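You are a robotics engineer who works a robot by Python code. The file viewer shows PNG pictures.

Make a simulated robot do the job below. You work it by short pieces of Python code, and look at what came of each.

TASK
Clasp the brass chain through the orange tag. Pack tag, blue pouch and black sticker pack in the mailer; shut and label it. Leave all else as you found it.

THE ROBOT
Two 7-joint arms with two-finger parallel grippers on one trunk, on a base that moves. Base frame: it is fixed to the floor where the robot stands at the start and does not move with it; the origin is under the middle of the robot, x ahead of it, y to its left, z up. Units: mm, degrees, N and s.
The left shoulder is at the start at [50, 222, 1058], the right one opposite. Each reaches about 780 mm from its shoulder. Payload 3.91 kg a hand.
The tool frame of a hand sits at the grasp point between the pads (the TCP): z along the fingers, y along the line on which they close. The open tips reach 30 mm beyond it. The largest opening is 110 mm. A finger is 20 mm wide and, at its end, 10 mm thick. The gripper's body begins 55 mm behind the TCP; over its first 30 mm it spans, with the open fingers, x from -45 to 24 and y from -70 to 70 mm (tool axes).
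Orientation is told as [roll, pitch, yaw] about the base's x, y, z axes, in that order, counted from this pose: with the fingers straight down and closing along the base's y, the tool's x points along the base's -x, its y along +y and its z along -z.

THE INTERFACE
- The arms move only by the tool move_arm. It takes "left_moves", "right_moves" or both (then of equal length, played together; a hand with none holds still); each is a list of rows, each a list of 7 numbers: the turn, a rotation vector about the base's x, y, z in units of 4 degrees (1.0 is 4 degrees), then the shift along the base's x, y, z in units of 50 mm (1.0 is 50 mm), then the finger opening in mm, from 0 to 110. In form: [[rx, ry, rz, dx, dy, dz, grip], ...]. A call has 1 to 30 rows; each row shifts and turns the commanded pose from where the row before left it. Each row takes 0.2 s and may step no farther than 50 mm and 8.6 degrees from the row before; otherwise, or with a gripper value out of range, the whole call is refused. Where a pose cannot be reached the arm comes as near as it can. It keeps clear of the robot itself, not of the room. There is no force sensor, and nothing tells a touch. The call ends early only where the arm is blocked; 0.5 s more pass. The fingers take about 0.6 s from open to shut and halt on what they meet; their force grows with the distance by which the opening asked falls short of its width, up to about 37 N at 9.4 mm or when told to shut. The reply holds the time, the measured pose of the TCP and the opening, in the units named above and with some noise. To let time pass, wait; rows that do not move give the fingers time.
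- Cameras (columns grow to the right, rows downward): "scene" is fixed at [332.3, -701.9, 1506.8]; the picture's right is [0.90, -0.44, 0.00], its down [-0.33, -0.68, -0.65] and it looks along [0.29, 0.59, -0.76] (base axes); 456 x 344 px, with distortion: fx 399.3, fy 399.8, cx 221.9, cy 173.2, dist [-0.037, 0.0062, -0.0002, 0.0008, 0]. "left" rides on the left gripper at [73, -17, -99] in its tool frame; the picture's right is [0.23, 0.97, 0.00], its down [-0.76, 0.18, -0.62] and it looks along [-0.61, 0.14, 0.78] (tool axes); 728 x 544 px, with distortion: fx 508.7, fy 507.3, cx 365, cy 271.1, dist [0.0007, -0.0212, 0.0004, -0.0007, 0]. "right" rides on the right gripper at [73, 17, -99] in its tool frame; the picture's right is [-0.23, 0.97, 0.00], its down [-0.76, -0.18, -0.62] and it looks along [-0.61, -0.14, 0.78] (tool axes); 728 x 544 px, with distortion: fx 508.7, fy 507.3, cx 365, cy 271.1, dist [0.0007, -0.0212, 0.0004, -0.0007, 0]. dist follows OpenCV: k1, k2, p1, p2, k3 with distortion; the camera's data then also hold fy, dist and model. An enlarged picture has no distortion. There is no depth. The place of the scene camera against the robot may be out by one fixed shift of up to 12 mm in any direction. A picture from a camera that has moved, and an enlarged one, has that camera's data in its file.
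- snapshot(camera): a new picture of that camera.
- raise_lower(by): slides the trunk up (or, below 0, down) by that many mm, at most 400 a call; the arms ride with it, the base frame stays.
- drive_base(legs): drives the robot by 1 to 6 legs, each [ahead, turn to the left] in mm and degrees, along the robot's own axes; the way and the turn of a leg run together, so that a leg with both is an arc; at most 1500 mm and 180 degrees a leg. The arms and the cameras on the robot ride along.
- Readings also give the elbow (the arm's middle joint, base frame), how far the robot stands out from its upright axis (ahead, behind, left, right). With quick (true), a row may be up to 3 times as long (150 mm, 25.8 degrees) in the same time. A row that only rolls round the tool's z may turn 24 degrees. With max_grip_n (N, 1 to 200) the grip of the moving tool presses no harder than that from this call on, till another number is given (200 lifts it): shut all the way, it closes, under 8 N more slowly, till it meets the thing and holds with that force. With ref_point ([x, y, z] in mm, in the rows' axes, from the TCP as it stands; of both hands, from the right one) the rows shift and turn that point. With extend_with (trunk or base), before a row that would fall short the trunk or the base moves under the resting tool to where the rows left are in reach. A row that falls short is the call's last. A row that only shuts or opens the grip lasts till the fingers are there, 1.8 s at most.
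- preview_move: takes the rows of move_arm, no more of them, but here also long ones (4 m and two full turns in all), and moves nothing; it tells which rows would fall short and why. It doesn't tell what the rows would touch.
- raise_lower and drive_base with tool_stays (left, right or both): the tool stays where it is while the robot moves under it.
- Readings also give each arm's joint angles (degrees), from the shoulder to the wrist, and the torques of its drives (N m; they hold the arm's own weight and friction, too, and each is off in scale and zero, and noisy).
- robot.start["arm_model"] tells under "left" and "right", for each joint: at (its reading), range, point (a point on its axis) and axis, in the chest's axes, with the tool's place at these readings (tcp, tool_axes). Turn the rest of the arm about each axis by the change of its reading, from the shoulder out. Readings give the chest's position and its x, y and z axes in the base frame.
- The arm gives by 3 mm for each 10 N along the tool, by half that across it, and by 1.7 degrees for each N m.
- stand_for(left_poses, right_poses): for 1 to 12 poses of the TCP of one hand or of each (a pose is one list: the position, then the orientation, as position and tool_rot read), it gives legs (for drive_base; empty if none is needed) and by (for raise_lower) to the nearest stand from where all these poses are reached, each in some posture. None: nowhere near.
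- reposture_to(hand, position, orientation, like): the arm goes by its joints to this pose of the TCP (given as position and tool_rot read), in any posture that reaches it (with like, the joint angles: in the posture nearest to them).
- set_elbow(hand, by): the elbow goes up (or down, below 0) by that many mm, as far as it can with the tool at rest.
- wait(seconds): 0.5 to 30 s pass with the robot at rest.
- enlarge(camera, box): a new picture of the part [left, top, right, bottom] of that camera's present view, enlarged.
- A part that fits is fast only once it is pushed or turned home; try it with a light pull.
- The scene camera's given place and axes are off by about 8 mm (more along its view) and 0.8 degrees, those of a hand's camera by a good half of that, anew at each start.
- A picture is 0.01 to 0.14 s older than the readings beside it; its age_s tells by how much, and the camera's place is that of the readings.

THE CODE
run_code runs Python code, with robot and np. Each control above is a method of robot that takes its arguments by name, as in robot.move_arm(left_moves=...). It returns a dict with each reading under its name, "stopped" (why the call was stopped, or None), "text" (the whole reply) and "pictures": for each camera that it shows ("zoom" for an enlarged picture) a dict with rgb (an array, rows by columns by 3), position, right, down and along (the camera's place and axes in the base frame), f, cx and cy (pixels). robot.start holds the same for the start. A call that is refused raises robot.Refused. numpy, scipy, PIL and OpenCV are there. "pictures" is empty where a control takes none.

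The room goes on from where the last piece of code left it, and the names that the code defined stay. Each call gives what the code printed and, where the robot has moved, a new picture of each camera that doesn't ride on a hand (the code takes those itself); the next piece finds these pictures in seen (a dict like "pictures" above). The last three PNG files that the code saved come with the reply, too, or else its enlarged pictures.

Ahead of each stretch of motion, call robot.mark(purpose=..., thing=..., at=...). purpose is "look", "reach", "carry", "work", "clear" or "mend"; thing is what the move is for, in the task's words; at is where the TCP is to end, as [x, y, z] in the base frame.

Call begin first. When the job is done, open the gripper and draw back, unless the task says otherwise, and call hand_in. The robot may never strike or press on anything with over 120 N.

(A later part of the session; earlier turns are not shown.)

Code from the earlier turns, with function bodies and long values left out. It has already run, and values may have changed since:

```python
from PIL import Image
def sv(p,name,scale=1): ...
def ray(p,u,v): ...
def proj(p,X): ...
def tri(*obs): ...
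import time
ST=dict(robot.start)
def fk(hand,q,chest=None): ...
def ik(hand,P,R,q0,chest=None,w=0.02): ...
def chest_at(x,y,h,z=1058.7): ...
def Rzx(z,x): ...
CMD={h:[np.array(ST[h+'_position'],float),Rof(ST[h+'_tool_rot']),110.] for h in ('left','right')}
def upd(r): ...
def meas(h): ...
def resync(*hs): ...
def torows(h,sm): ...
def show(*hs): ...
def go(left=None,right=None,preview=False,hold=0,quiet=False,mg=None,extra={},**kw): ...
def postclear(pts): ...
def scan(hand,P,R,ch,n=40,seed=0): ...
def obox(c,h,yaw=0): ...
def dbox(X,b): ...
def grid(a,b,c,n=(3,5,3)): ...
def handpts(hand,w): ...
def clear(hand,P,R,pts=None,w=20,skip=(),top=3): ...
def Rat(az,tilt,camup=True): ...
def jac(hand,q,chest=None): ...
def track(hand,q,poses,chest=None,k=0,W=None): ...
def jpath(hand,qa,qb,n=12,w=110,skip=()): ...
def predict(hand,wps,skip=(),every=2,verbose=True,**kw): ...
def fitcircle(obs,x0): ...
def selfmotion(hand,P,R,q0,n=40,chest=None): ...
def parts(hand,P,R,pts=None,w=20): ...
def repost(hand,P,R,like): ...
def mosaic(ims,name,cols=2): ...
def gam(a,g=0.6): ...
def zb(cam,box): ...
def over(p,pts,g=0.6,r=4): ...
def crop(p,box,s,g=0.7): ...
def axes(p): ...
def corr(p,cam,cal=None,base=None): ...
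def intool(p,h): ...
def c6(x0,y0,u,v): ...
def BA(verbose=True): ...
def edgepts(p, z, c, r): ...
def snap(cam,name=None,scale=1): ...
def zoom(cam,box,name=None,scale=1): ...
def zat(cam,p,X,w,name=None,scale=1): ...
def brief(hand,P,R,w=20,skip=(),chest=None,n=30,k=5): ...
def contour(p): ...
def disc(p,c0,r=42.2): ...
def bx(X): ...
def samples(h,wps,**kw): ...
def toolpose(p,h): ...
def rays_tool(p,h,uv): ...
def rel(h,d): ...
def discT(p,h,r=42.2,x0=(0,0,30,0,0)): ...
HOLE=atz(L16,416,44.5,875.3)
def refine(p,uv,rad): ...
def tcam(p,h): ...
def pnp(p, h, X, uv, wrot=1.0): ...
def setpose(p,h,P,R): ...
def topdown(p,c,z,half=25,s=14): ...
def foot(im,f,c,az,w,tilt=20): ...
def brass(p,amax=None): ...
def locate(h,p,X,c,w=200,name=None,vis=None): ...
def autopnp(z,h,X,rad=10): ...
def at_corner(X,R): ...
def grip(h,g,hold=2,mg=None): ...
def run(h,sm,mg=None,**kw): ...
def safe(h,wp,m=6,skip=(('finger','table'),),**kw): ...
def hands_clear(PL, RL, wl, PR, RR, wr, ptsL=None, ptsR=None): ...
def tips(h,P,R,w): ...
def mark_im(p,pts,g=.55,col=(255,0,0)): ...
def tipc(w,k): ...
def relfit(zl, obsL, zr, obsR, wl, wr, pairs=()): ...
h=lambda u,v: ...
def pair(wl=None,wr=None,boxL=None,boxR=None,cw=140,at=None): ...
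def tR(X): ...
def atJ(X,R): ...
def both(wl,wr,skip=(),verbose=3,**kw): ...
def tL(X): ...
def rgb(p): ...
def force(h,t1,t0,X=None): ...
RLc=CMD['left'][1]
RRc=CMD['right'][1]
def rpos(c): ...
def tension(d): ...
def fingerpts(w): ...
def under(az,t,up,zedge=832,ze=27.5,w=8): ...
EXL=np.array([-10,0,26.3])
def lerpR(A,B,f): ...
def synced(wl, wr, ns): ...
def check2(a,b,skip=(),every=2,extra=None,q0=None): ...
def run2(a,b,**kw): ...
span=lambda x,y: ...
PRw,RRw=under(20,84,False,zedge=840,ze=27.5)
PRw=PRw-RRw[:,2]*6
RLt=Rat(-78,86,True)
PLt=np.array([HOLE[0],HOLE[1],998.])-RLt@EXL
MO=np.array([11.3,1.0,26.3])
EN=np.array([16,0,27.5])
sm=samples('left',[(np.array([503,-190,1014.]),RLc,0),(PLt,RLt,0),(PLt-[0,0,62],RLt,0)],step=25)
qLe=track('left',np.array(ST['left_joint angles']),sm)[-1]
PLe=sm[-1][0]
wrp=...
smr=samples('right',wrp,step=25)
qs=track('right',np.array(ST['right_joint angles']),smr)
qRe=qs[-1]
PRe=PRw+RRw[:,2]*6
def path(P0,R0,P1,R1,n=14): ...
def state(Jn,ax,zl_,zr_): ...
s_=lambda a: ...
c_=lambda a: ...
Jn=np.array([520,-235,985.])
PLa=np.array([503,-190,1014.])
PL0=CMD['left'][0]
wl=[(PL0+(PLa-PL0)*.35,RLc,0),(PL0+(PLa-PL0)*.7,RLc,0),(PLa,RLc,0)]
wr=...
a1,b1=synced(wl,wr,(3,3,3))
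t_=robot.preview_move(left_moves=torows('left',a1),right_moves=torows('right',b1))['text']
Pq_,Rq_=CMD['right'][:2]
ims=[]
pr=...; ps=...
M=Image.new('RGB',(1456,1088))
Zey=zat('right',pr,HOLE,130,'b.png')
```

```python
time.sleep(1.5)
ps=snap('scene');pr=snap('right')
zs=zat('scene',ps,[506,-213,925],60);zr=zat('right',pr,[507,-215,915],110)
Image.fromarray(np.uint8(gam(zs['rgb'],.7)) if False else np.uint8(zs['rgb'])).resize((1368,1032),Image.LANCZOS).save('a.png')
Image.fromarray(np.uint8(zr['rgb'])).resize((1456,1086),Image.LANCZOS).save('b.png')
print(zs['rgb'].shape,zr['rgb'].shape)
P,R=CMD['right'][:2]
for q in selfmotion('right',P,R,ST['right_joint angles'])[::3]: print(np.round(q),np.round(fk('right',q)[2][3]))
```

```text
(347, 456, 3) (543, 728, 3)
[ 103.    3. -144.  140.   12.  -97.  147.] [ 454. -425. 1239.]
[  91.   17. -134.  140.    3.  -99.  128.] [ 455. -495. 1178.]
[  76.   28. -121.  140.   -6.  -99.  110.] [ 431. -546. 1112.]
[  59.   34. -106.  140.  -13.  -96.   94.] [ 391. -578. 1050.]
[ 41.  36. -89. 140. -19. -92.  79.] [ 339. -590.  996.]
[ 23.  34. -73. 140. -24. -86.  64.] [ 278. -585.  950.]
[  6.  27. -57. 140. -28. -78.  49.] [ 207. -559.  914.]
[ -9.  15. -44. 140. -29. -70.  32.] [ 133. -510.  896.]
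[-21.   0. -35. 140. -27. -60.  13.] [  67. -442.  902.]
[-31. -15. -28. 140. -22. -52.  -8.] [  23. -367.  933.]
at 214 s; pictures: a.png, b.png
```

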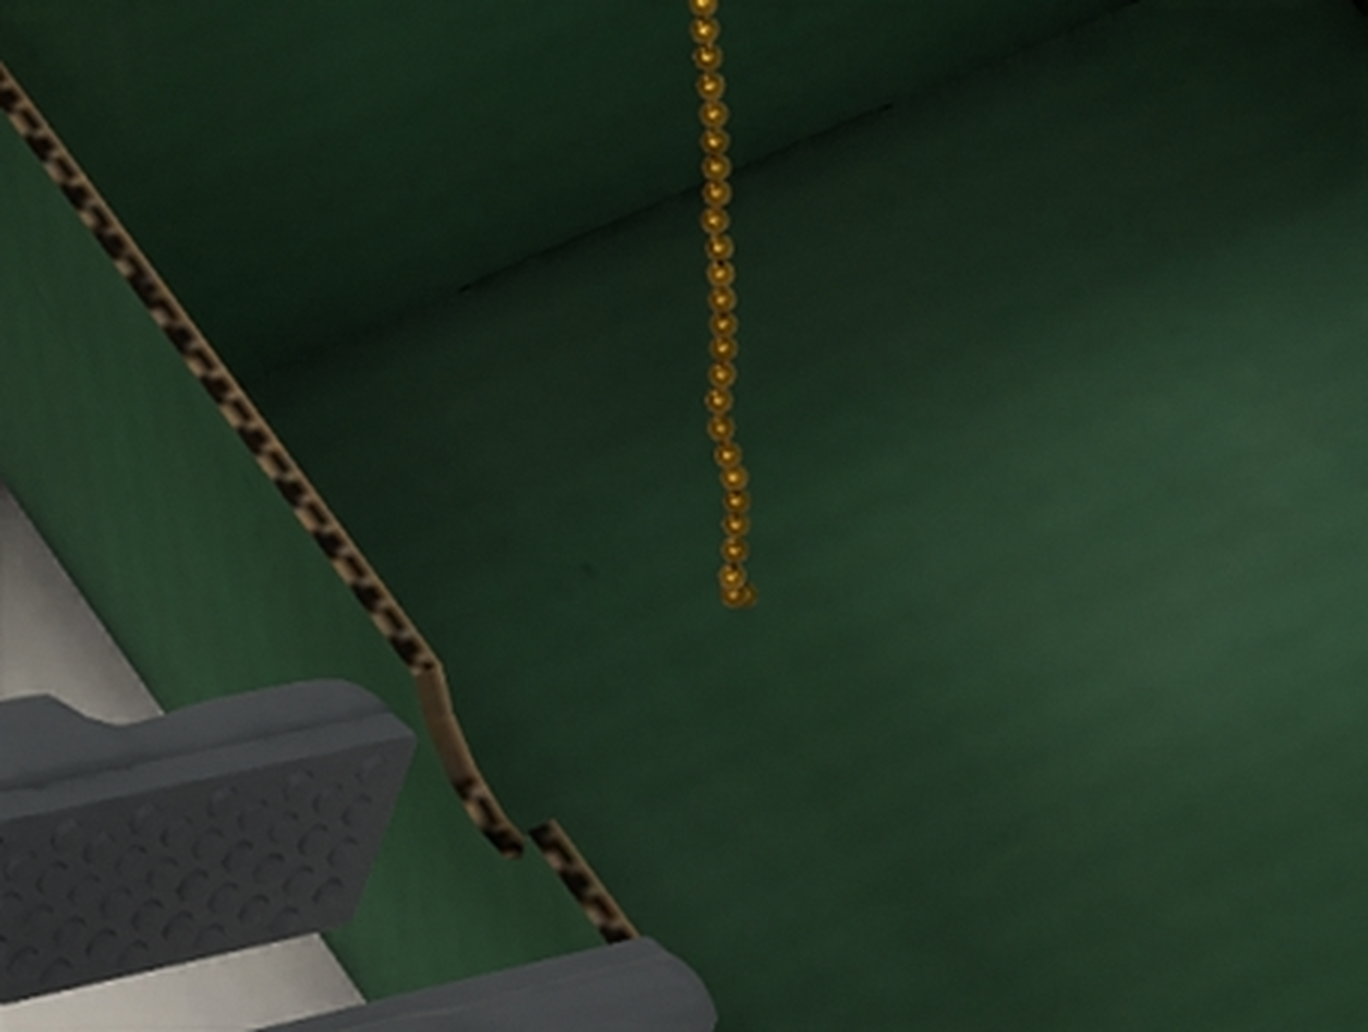

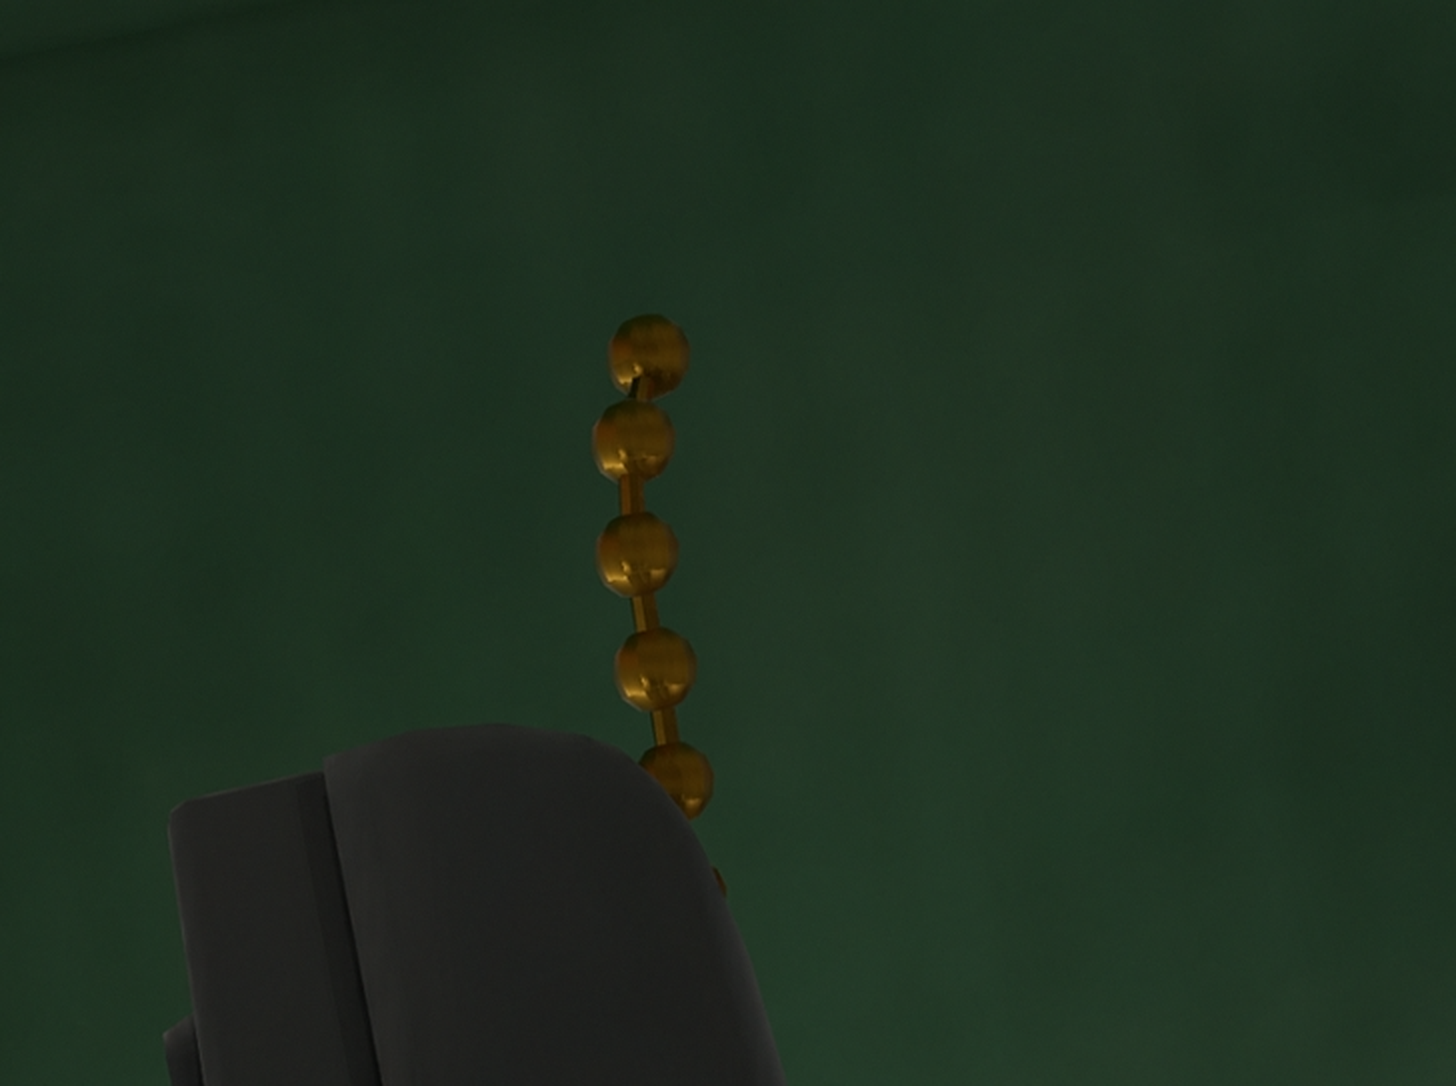

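```python
h3=lambda u,v:((u-1)/3,(v-1)/3)
Bs=[((745,594),(649,355)),((734,594),(633,440)),((732,575),(637,554)),((735,549),(655,668)),((735,523),(674,781))]
X=[tri((zs,*h3(*a)),(zr,*h(*b))) for a,b in Bs]
for x,e in X: print(x,e)
X=np.array([x for x,e in X]);print(np.diff(X,axis=0),np.linalg.norm(np.diff(X,axis=0),axis=1))
ex=CMD['left'][0]+CMD['left'][1]@EXL;print('exit',ex,X[0]-ex,X[2]-ex)
# right hand: lower the elbow, then go under the tag
q_=selfmotion('right',P,R,ST['right_joint angles'])
for qe in q_:
    el=fk('right',qe)[2][3]
    if not 990<el[2]<1080: continue
    smr=samples('right',[(np.array([432,-272,905.]),Rat(16,72,False),28),(np.array([426,-302,858.]),RRw,28),(np.array([436,-325,852.]),RRw,28),(PRw,RRw,28)],step=28)
    qs=track('right',qe,smr);print(np.round(el),np.round(qs[-1]),np.round(fk('right',qs[-1])[2][3]),min(clear('right',P_,R_,fk('right',q)[2],g,(),1)[0] for q,(P_,R_,g) in zip(qs,smr)))
```

```text
[ 512.4 -212.9  910. ] [1.6 1.6]
[ 510.9 -214.3  912.3] [1.6 1.6]
[ 510.7 -214.8  915.4] [1.6 1.6]
[ 511.2 -214.7  918.5] [1.6 1.6]
[ 511.4 -214.6  921.6] [1.7 1.7]
[[-1.6 -1.5  2.3]
 [-0.2 -0.5  3.1]
 [ 0.5  0.1  3.1]
 [ 0.2  0.1  3.1]] [3.2 3.1 3.1 3.1]
exit [ 508.5 -215.7 1004. ] [  4.    2.9 -94. ] [  2.2   0.9 -88.6]
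[ 406. -570. 1070.] [  57.   38. -133.  117.  -56.  -91.  122.] [ 370. -600. 1041.] (9, 'finger', 'tag')
[ 391. -578. 1050.] [  52.   41. -127.  117.  -59.  -87.  119.] [ 350. -615. 1031.] (9, 'finger', 'tag')
[ 375. -584. 1031.] [  46.   44. -119.  117.  -61.  -82.  117.] [ 330. -627. 1021.] (9, 'finger', 'tag')
[ 357. -588. 1013.] [  40.   46. -112.  117.  -64.  -78.  114.] [ 310. -636. 1012.] (9, 'finger', 'tag')
[ 339. -590.  996.] [  33.   48. -104.  117.  -66.  -73.  112.] [ 290. -642. 1003.] (9, 'finger', 'tag')
at 214 s; pictures: none, as the robot has not moved
```

```python
robot.mark(purpose='reach',thing='brass chain ball end under the orange tag',at=list(map(float,PRw)))
r=upd(robot.set_elbow(hand='right',by=-110));show('right');print(r['stopped'])
RLt=Rat(-78,87,True);PLt=np.array([HOLE[0]-4,HOLE[1]-3.5,984.])-RLt@EXL
b2=samples('right',[(np.array([432,-272,905.]),Rat(16,72,False),28),(np.array([426,-302,858.]),RRw,28),(np.array([436,-325,852.]),RRw,28),(PRw,RRw,28)],n=8)
N=13;b2=b2+[b2[-1]]*(N-len(b2))
PL0=CMD['left'][0]
sm5=lambda x:np.clip(x,0,1)**3*(10-15*np.clip(x,0,1)+6*np.clip(x,0,1)**2)
a2=[]
for i in range(1,N+1):
    f=sm5((i-1)/(N-1));g=sm5((i-4)/(N-4));P_=PL0+(PLt-PL0)*f;P_[2]=PL0[2]+(PLt[2]-PL0[2])*g;a2.append((P_,lerpR(RLc,RLt,f),0))
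check2(a2,b2,every=1)
print(robot.preview_move(left_moves=torows('left',a2),right_moves=torows('right',b2))['text'])
```

```text
right p [ 447.2 -262.2  946.8] err [ 0.2 -2.2  1.8] rerr [-0.  -0.   0.2] w 28.1 q [49.6, 36.5, -97.0, 140.0, -16.8, -93.2, 85.5] elb [359.3, -587.5, 1022.1]
None
0 [ 38.  43. -58. 108. 139. -29.  95.] [  48.   37. -100.  139.  -23.  -93.   87.] (79, 'body', 'lid') (36, 'finger', 'tag') (61.1, 'rbody', 'lbody') miss 0.0 
1 [ 38.  43. -58. 108. 139. -29.  95.] [  45.   38. -104.  136.  -34.  -91.   91.] (79, 'body', 'lid') (22, 'finger', 'tag') (71.9, 'rbody', 'lbody') miss 0.0 
2 [ 38.  43. -59. 108. 139. -29.  96.] [  42.   39. -108.  132.  -44.  -89.   96.] (80, 'body', 'lid') (11, 'finger', 'tag') (82.3, 'lbody', 'rbody') miss 0.0 
3 [ 39.  42. -60. 108. 138. -27.  97.] [  40.   41. -111.  128.  -52.  -86.  101.] (81, 'body', 'box') (12, 'finger', 'tag') (95.0, 'lbody', 'rbody') miss 0.0 
4 [ 40.  42. -62. 109. 137. -25.  98.] [  39.   43. -114.  123.  -60.  -84.  107.] (82, 'body', 'box') (8, 'finger', 'tag') (107.0, 'lbody', 'rbody') miss 0.0 
5 [ 42.  40. -65. 110. 135. -23. 100.] [  40.   44. -115.  120.  -64.  -82.  112.] (81, 'body', 'box') (8, 'finger', 'tag') (108.6, 'lbody', 'rbody') miss 0.0 
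6 [ 43.  39. -68. 110. 133. -20. 101.] [  40.   46. -115.  118.  -65.  -80.  115.] (79, 'body', 'box') (14, 'finger', 'tag') (104.5, 'lbody', 'rbody') miss 0.0 
7 [ 45.  37. -71. 110. 131. -17. 103.] [  41.   46. -114.  117.  -63.  -79.  115.] (76, 'body', 'box') (12, 'finger', 'tag') (86.1, 'lbody', 'rbody') miss 0.0 
8 [ 47.  36. -74. 110. 130. -14. 104.] [  41.   46. -114.  117.  -63.  -79.  115.] (73, 'body', 'box') (12, 'finger', 'tag') (74.3, 'lbody', 'rbody') miss 0.0 
9 [ 48.  34. -76. 110. 129. -12. 105.] [  41.   46. -114.  117.  -63.  -79.  115.] (70, 'body', 'box') (12, 'finger', 'tag') (65.3, 'lbody', 'rbody') miss 0.0 
10 [ 48.  33. -77. 109. 128. -11. 106.] [  41.   46. -114.  117.  -63.  -79.  115.] (68, 'body', 'box') (12, 'finger', 'tag') (59.7, 'lbody', 'rbody') miss 0.0 
11 [ 49.  33. -78. 109. 128. -10. 106.] [  41.   46. -114.  117.  -63.  -79.  115.] (67, 'body', 'box') (12, 'finger', 'tag') (57.2, 'lbody', 'rbody') miss 0.0 
12 [ 49.  33. -78. 109. 128. -10. 106.] [  41.   46. -114.  117.  -63.  -79.  115.] (67, 'body', 'box') (12, 'finger', 'tag') (56.7, 'lbody', 'rbody') miss 0.0 
every row is in reach
at 216 s; pictures: scene
```

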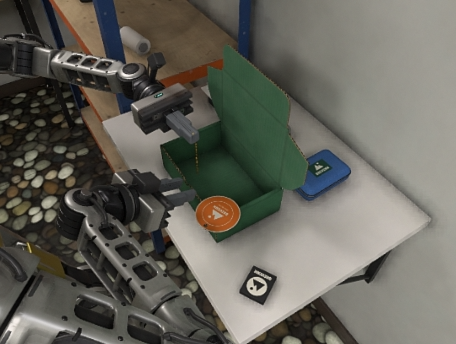

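```python
robot.mark(purpose='carry',thing='brass chain to the eyelet of the orange tag',at=list(map(float,PLt)))
run2(a2,b2)
time.sleep(2.0)
def look2(ws=40,wr=170,X=None,gm=.75):
    X=HOLE+[0,0,6] if X is None else X
    ps=snap('scene');pr=snap('right');zs=zat('scene',ps,X,ws);zr=zat('right',pr,X,wr)
    G=lambda a:np.uint8(255*(np.asarray(a)/255.)**gm)
    Image.fromarray(G(zs['rgb'])).resize((zs['rgb'].shape[1]*3,zs['rgb'].shape[0]*3),Image.LANCZOS).save('a.png')
    Image.fromarray(G(zr['rgb'])).resize((zr['rgb'].shape[1]*2,zr['rgb'].shape[0]*2),Image.LANCZOS).save('b.png')
    return zs,zr,pr
zs,zr,pr=look2();sv(pr,'c.png',1)
```

```text
t 219.1
left p [ 476.7 -285.8  994.5] err [ 0.6  1.7 -0.9] rerr [-0.1 -0.  -0. ] w 0.0 q [48.3, 32.8, -77.0, 108.7, 126.9, -11.3, 106.8] elb [316.6, 160.3, 1015.9]
right p [ 455.2 -320.2  854.5] err [0.1 0.  1.1] rerr [ 0.  0. -0.] w 28.1 q [41.0, 46.5, -113.3, 117.7, -63.5, -78.4, 115.1] elb [310.9, -636.1, 1016.4]
at 220 s; pictures: scene, a.png, b.png, c.png
```

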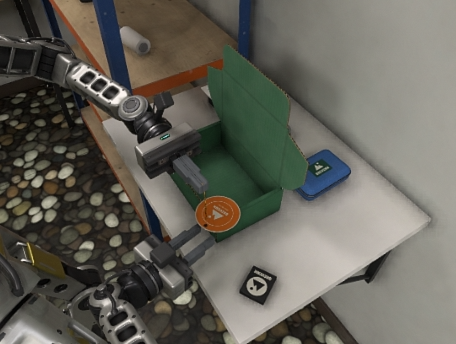

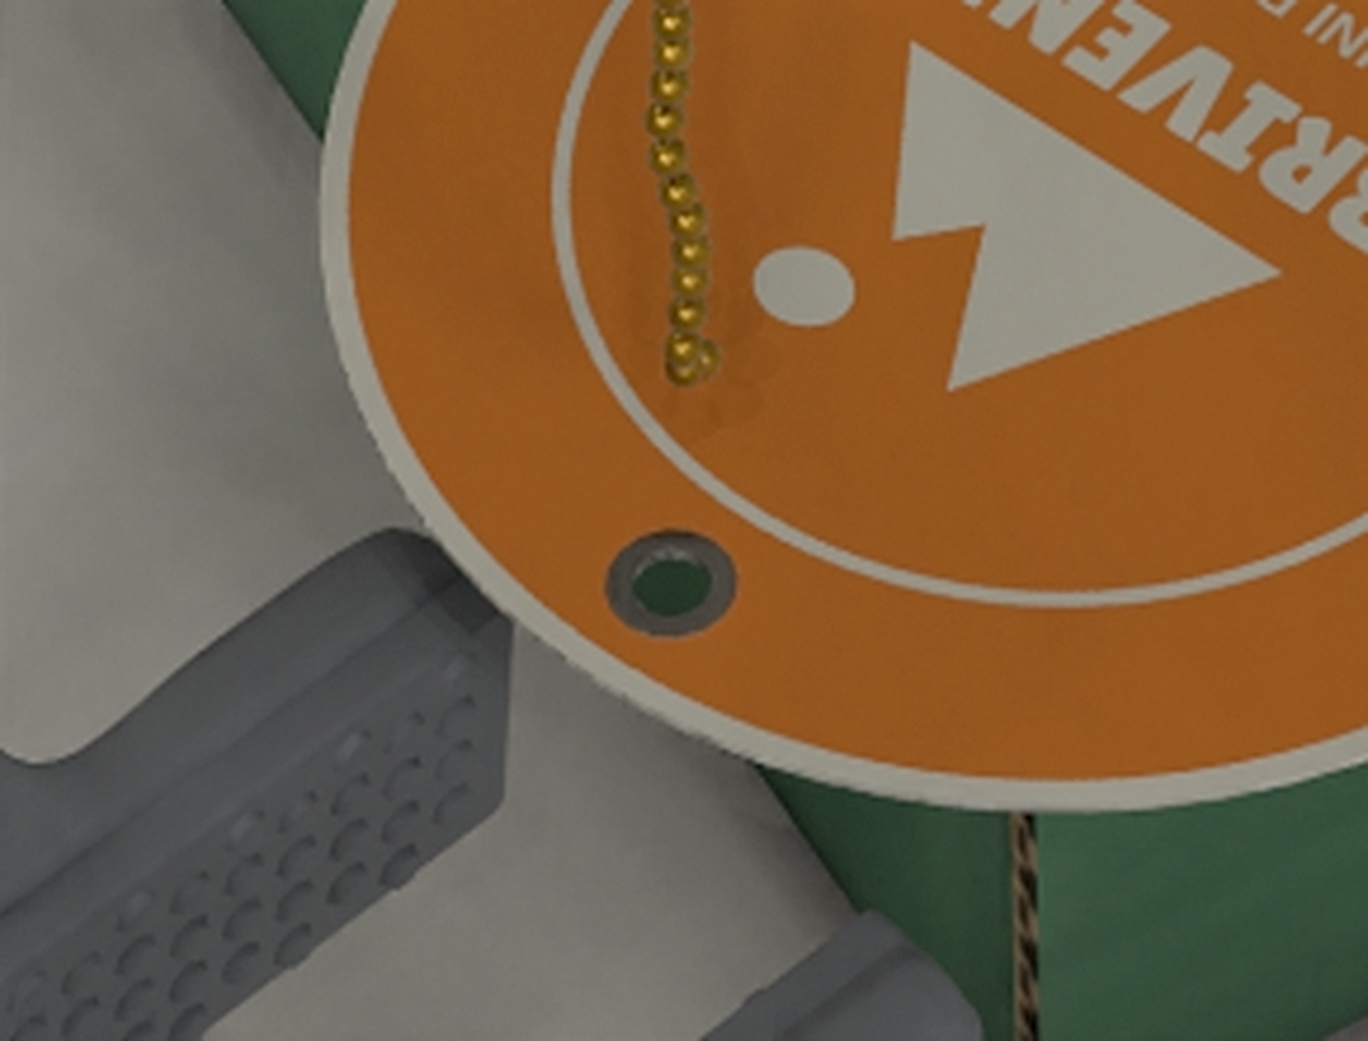

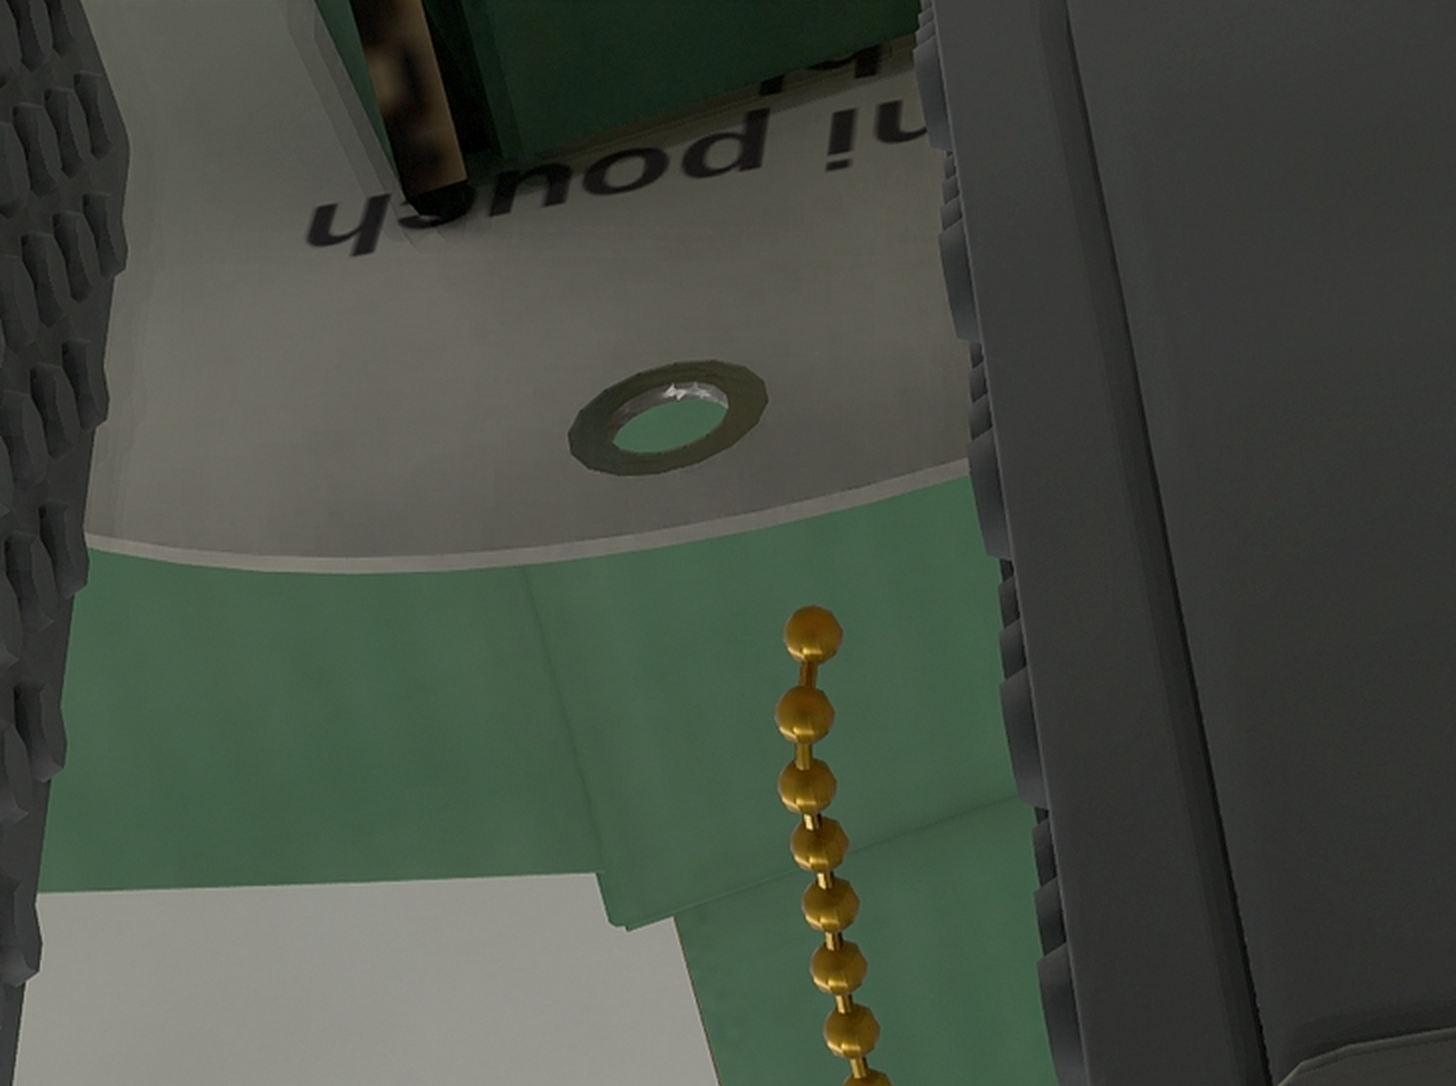

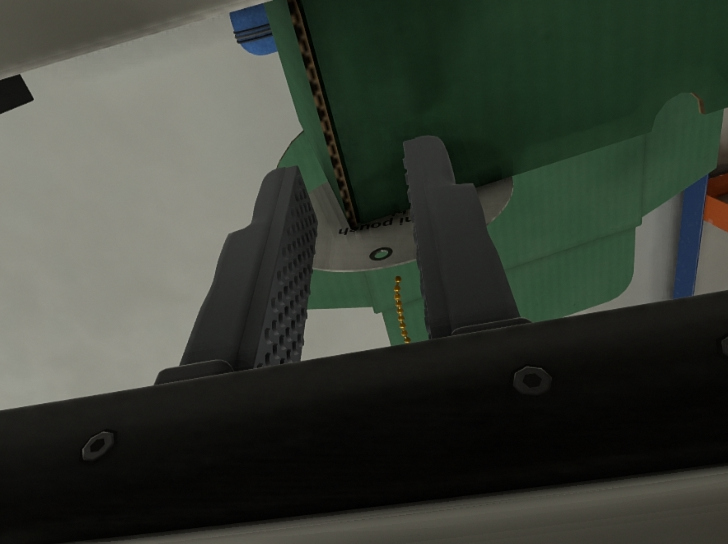

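```python
def aligned(zs,es,zr,er,dz=1.0):
    # shift the scene camera so both rays meet at the eyelet (top face dz over the lower face)
    z2=dict(zs);z2['position']=np.array(zs['position'])-[0,0,dz]
    X,e=tri((z2,*es),(zr,*er));o,d=ray(zr,*er);Xr=o+d*((X-o)@d);o2,d2=ray(z2,*es);Xs=o2+d2*((X-o2)@d2)
    z3=dict(zs);z3['position']=np.array(zs['position'])+(Xr-Xs);return z3,Xr+[0,0,dz]
zs2,EY=aligned(zs,h3(671,583),zr,h(668,418));print(EY)
Bs=[((704,358),(813,634)),((683,369),(805,714)),((683,349),(807,786)),((686,313),(819,845)),((688,280),(831,905)),((688,252),(839,969))]
X=[tri((zs2,*h3(*a)),(zr,*h(*b))) for a,b in Bs]
for x,e in X: print(x-EY,e)
X=np.array([x for x,e in X]);print(np.linalg.norm(np.diff(X,axis=0),axis=1))
tip=X[0]+(X[0]-X[1])/np.linalg.norm(X[0]-X[1])*3.1;print('tip',tip-EY)
```

```text
[ 484.8 -310.4  876. ]
[ 4.6  4.6 13.4] [0.1 0.1]
[ 2.7  3.  15.5] [0.1 0.1]
[ 2.4  2.3 18.5] [0. 0.]
[ 2.8  2.3 21.7] [0.1 0.1]
[ 3.   2.3 24.9] [0.1 0.1]
[ 2.9  1.9 28. ] [0.1 0.1]
[3.2 3.2 3.2 3.2 3.2]
tip [ 6.4  6.1 11.4]
at 220 s; pictures: none, as the robot has not moved
```

```python
def glide(hh,d,n,hold=0):
    P0_,R0_,g=CMD[hh];return run(hh,[(P0_+np.array(d,float)*sm5((i+1)/n),R0_,g) for i in range(n)]+[(P0_+np.array(d,float),R0_,g)]*hold)
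robot.mark(purpose='work',thing='brass chain through the eyelet of the orange tag',at=list(map(float,CMD['left'][0]+[-6.4,-6.1,-6.5])))
glide('left',[-6.4,-6.1,-6.5],6)
time.sleep(1.0)
zs,zr,pr=look2(ws=36,wr=140,X=HOLE+[0,0,3])
```

```text
t 221.0
left p [ 471.5 -292.2  989. ] err [1.8 1.4 0.1] rerr [-0.2 -0.1 -0.2] w 0.0 q [47.5, 31.9, -77.9, 108.7, 126.1, -10.2, 106.3] elb [312.3, 155.9, 1011.2]
at 222 s; pictures: scene, a.png, b.png
```

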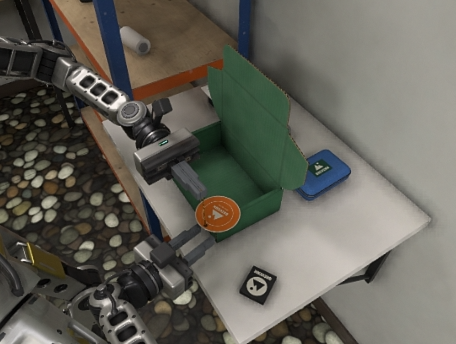

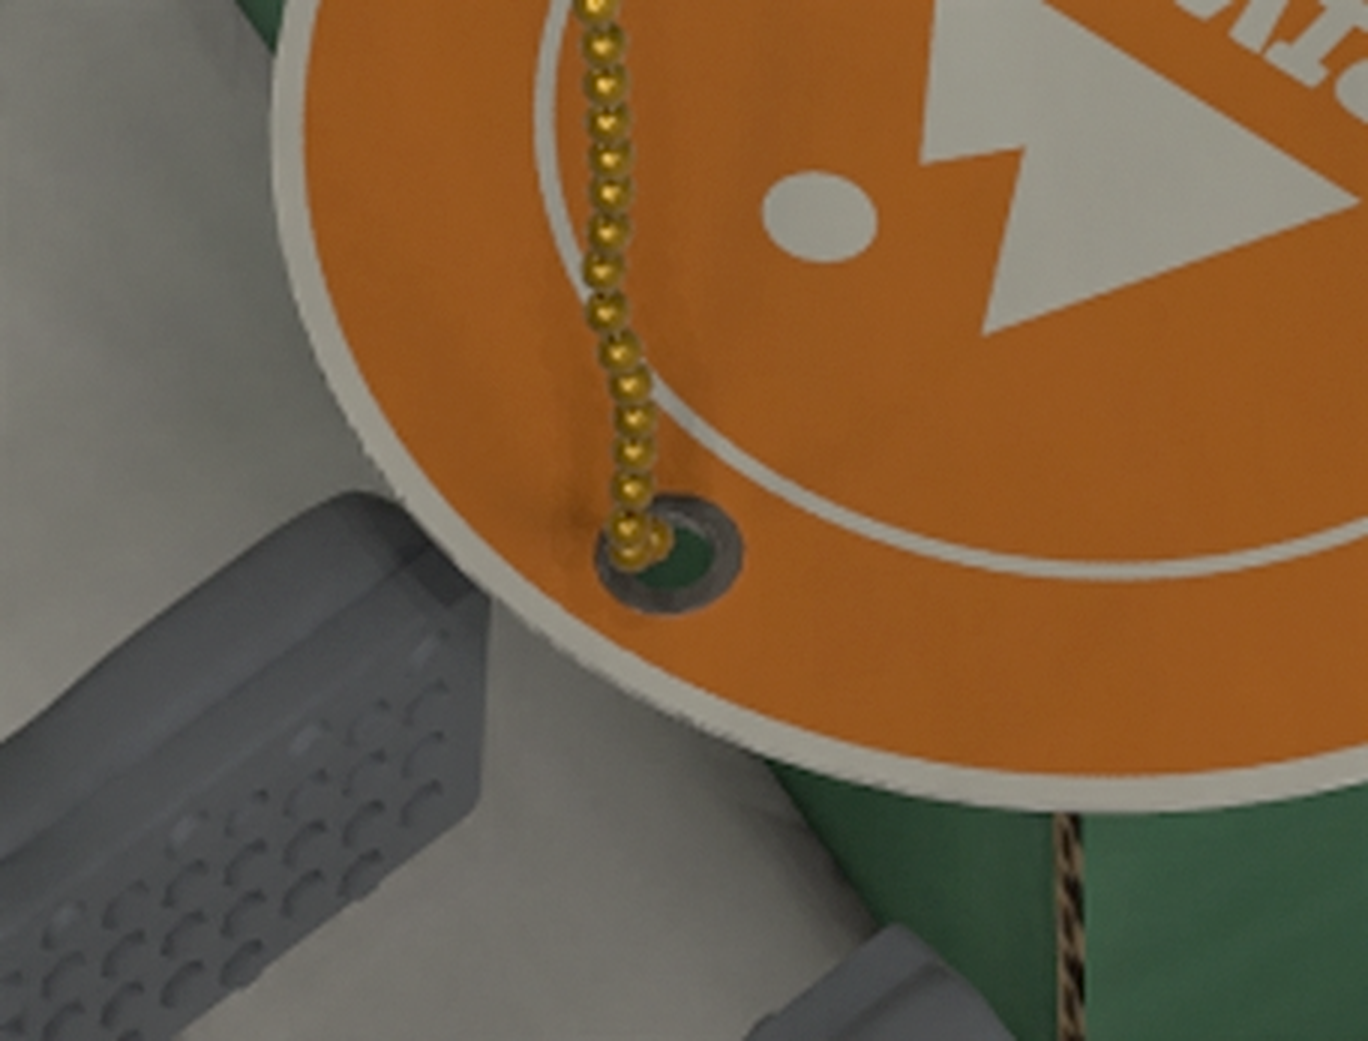

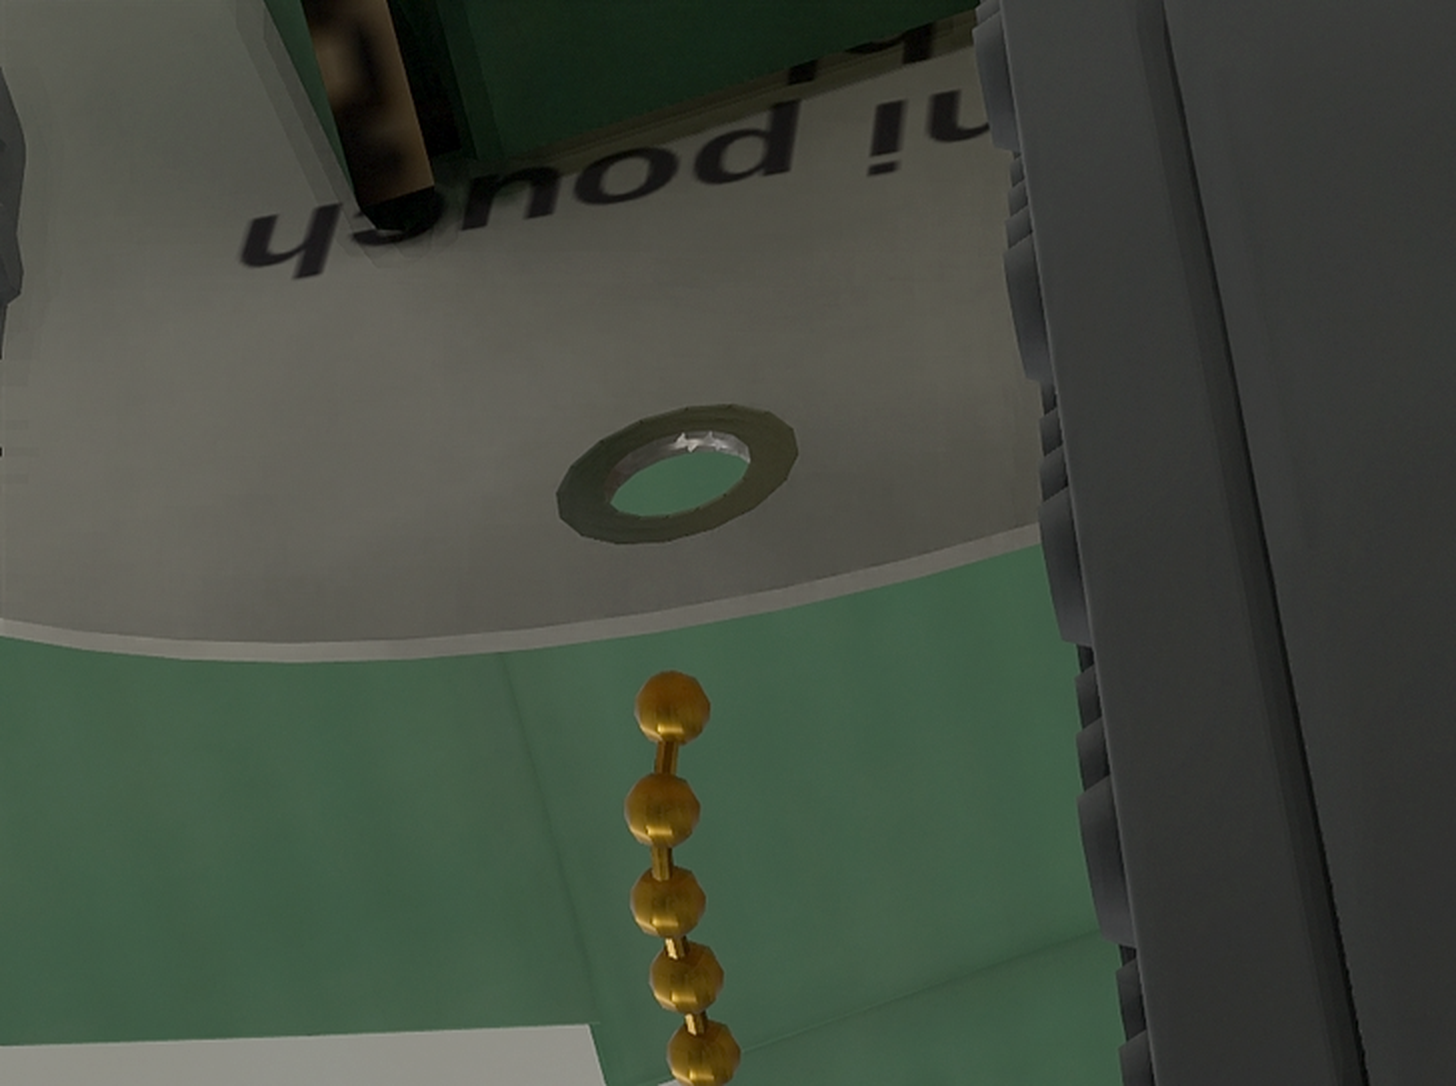

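```python
zs2,EY=aligned(zs,h3(669,553),zr,h(678,474));print(EY)
Bs=[((652,539),(672,708)),((630,551),(662,811)),((629,528),(668,902)),((632,489),(686,978))]
X=[tri((zs2,*h3(*a)),(zr,*h(*b))) for a,b in Bs]
for x,e in X: print(x-EY,e)
X=np.array([x for x,e in X]);dd_=(X[0]-X[1])/np.linalg.norm(X[0]-X[1])
tip=X[0]+dd_*3.1;print('tip',tip-EY,dd_)
d1=-(tip-EY)+[0,0,.3];d2=np.array([1.6,1.4,-3.0])
assert np.linalg.norm(d1[:2])<2.5
robot.mark(purpose='work',thing='brass chain through the eyelet of the orange tag',at=list(map(float,CMD['left'][0]+d1+d2)))
P0_=CMD['left'][0]
run('left',[(P0_+x,RLt,0) for x in (d1*[.5,.5,.15],d1*[1,1,.4],d1*[1,1,.7],d1,d1+d2*.5,d1+d2)])
zs,zr,pr=look2(ws=36,wr=140,X=HOLE+[0,0,3])
```

```text
[ 484.8 -310.3  876. ]
[-1.8 -2.4  5.6] [0. 0.]
[-3.6 -3.9  7.8] [0. 0.]
[-3.8 -4.5 10.8] [0. 0.]
[-3.5 -4.5 14. ] [0. 0.]
tip [-0.  -0.9  3.5] [ 0.6  0.5 -0.7]
t 223.8
left p [ 471.8 -290.9  983.5] err [0.5 0.4 0.9] rerr [ 0.  -0.  -0.1] w 0.0 q [45.6, 31.7, -76.4, 107.8, 126.2, -11.6, 104.8] elb [308.0, 152.8, 1005.2]
at 224 s; pictures: scene, a.png, b.png
```

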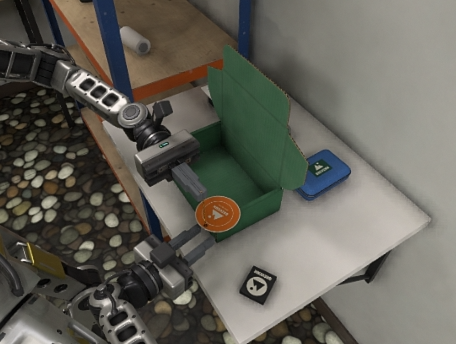

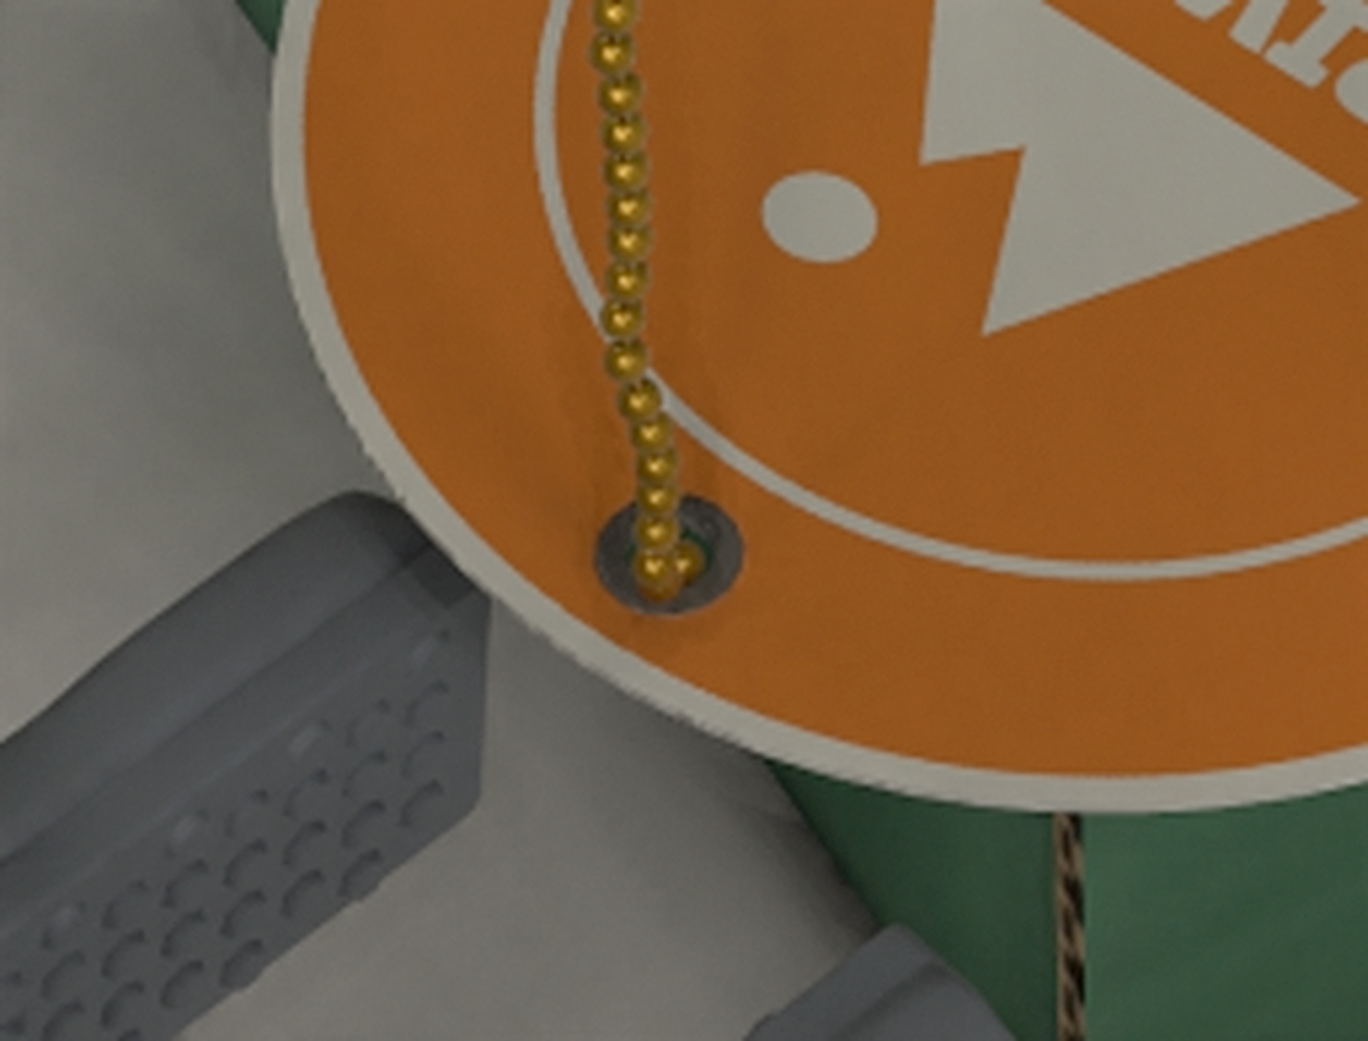

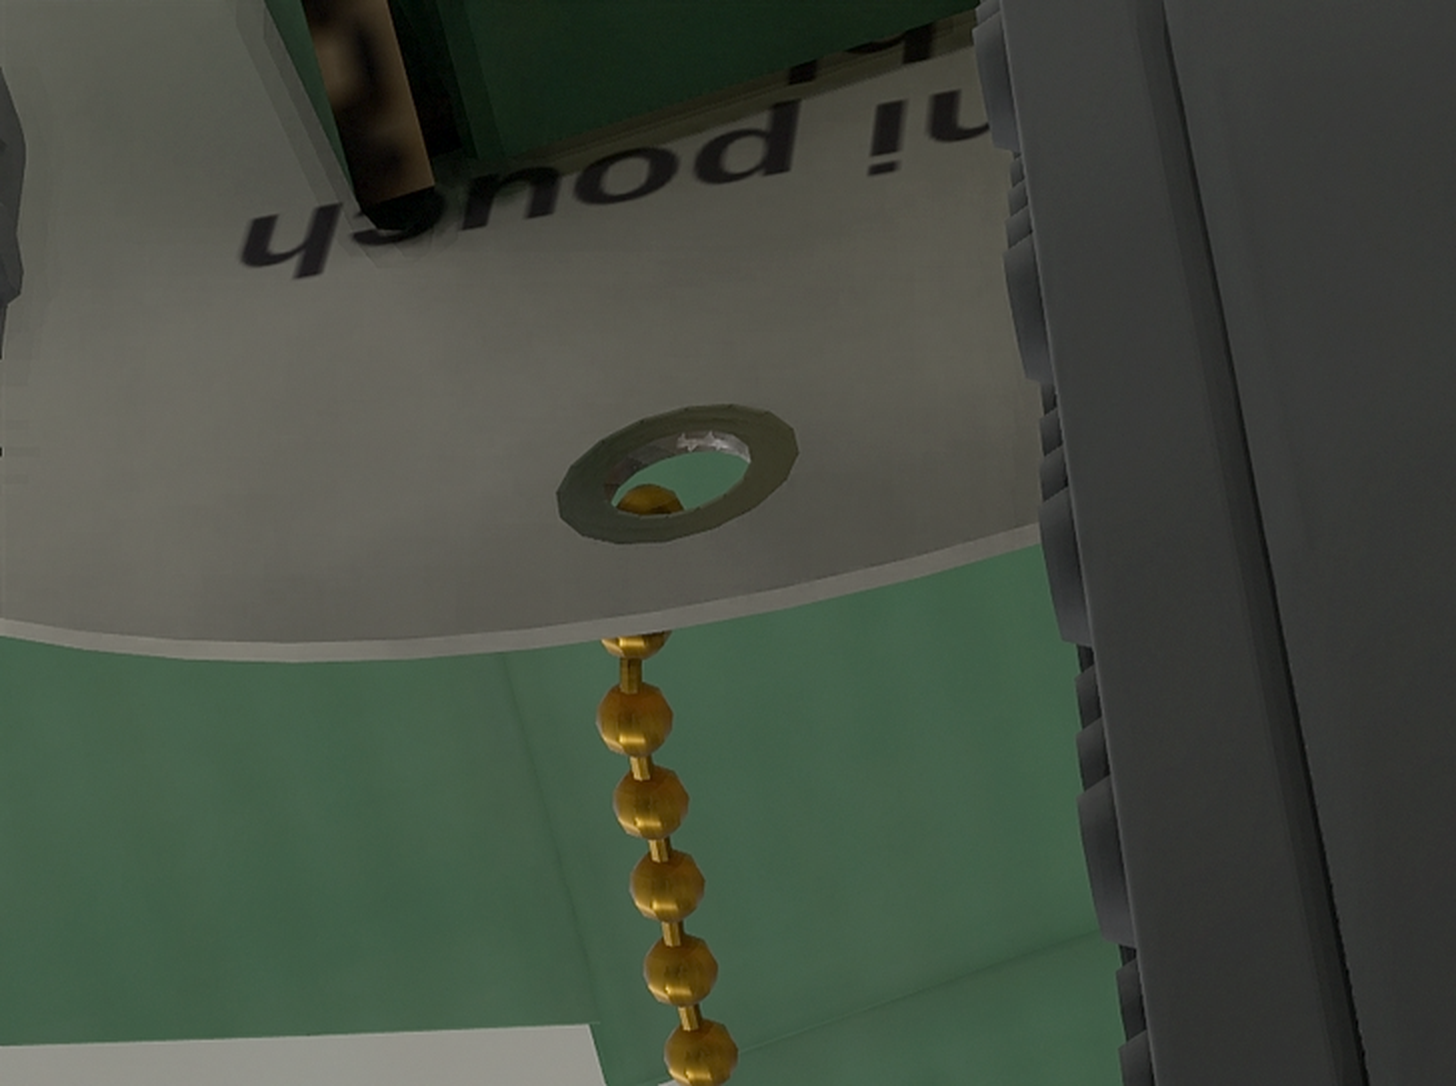

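```python
zs2,EY=aligned(zs,h3(669,553),zr,h(678,474));print(EY)
Bs=[((685,564),(648,521)),((656,571),(634,622)),((657,532),(634,719)),((656,498),(651,801)),((654,466),(667,885))]
X=[tri((zs2,*h3(*a)),(zr,*h(*b))) for a,b in Bs]
for x,e in X: print(x-EY,e)
X=np.array([x for x,e in X])
o,d=ray(zs2,*h3(659,584))
for t in np.arange(-4,4.1,1):
    p_=o+d*((X[0]-o)@d+t);print(p_-EY,np.linalg.norm(p_-X[0]).round(1),np.linalg.norm(p_-X[1]).round(1))
zz=zat('scene',snap('scene'),EY,16);Image.fromarray(np.uint8(255*(zz['rgb']/255.)**.7)).resize((912,688),Image.LANCZOS).save('c.png')
```

```text
[ 484.8 -310.3  876. ]
[ 0.4 -1.2  0.4] [0. 0.]
[-1.6 -2.6  2.5] [0.3 0.3]
[-1.4 -3.   6.1] [0.6 0.6]
[-1.3 -3.2  9.2] [0.6 0.6]
[-1.4 -3.4 12.4] [0.6 0.6]
[-2.  -3.5  3.2] 4.3 1.2
[-1.8 -3.   2.4] 3.4 0.5
[-1.6 -2.4  1.5] 2.6 1.0
[-1.4 -1.9  0.7] 1.9 2.0
[-1.2 -1.4 -0.1] 1.6 2.9
[-1.  -0.9 -1. ] 1.9 3.9
[-0.8 -0.4 -1.8] 2.6 4.9
[-0.6  0.2 -2.6] 3.4 5.9
[-0.4  0.7 -3.4] 4.3 6.9
at 224 s; pictures: c.png
```

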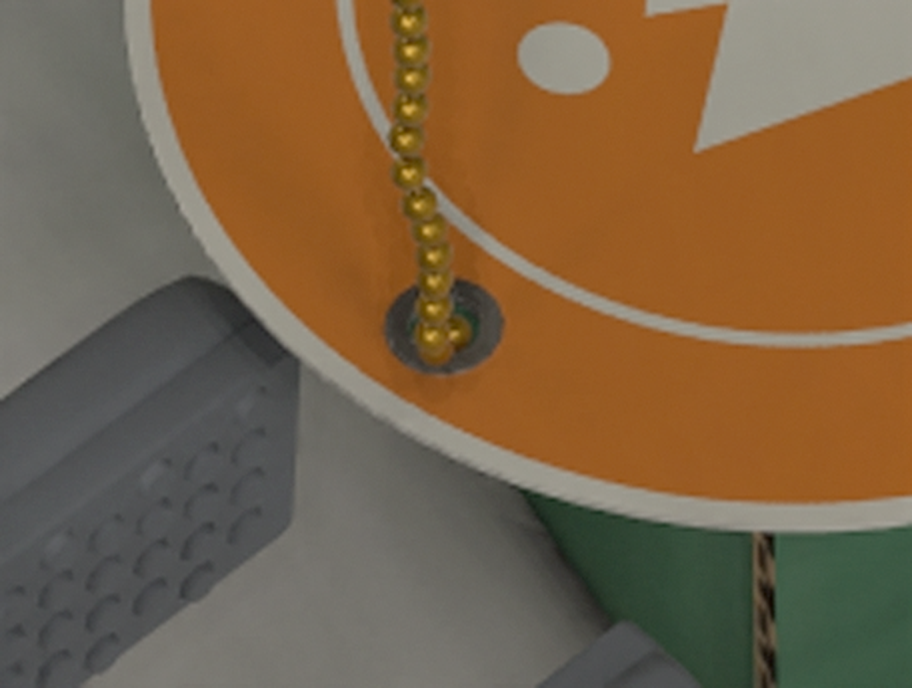

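```python
d=np.array([2.2,2.6,-5.])
robot.mark(purpose='work',thing='brass chain through the eyelet of the orange tag',at=list(map(float,CMD['left'][0]+d)))
P0_=CMD['left'][0]
run('left',[(P0_+x,RLt,0) for x in (d*[.4,.4,.15],d*[.8,.8,.4],d*[1,1,.7],d)])
zs,zr,pr=look2(ws=36,wr=140,X=HOLE+[0,0,0])
```

```text
t 225.2
left p [ 473.9 -289.   976.6] err [ 0.4 -0.3 -1. ] rerr [-0.1 -0.  -0.2] w 0.0 q [43.8, 31.6, -74.8, 106.9, 126.4, -13.2, 103.4] elb [301.8, 152.9, 997.1]
at 225 s; pictures: scene, a.png, b.png
```

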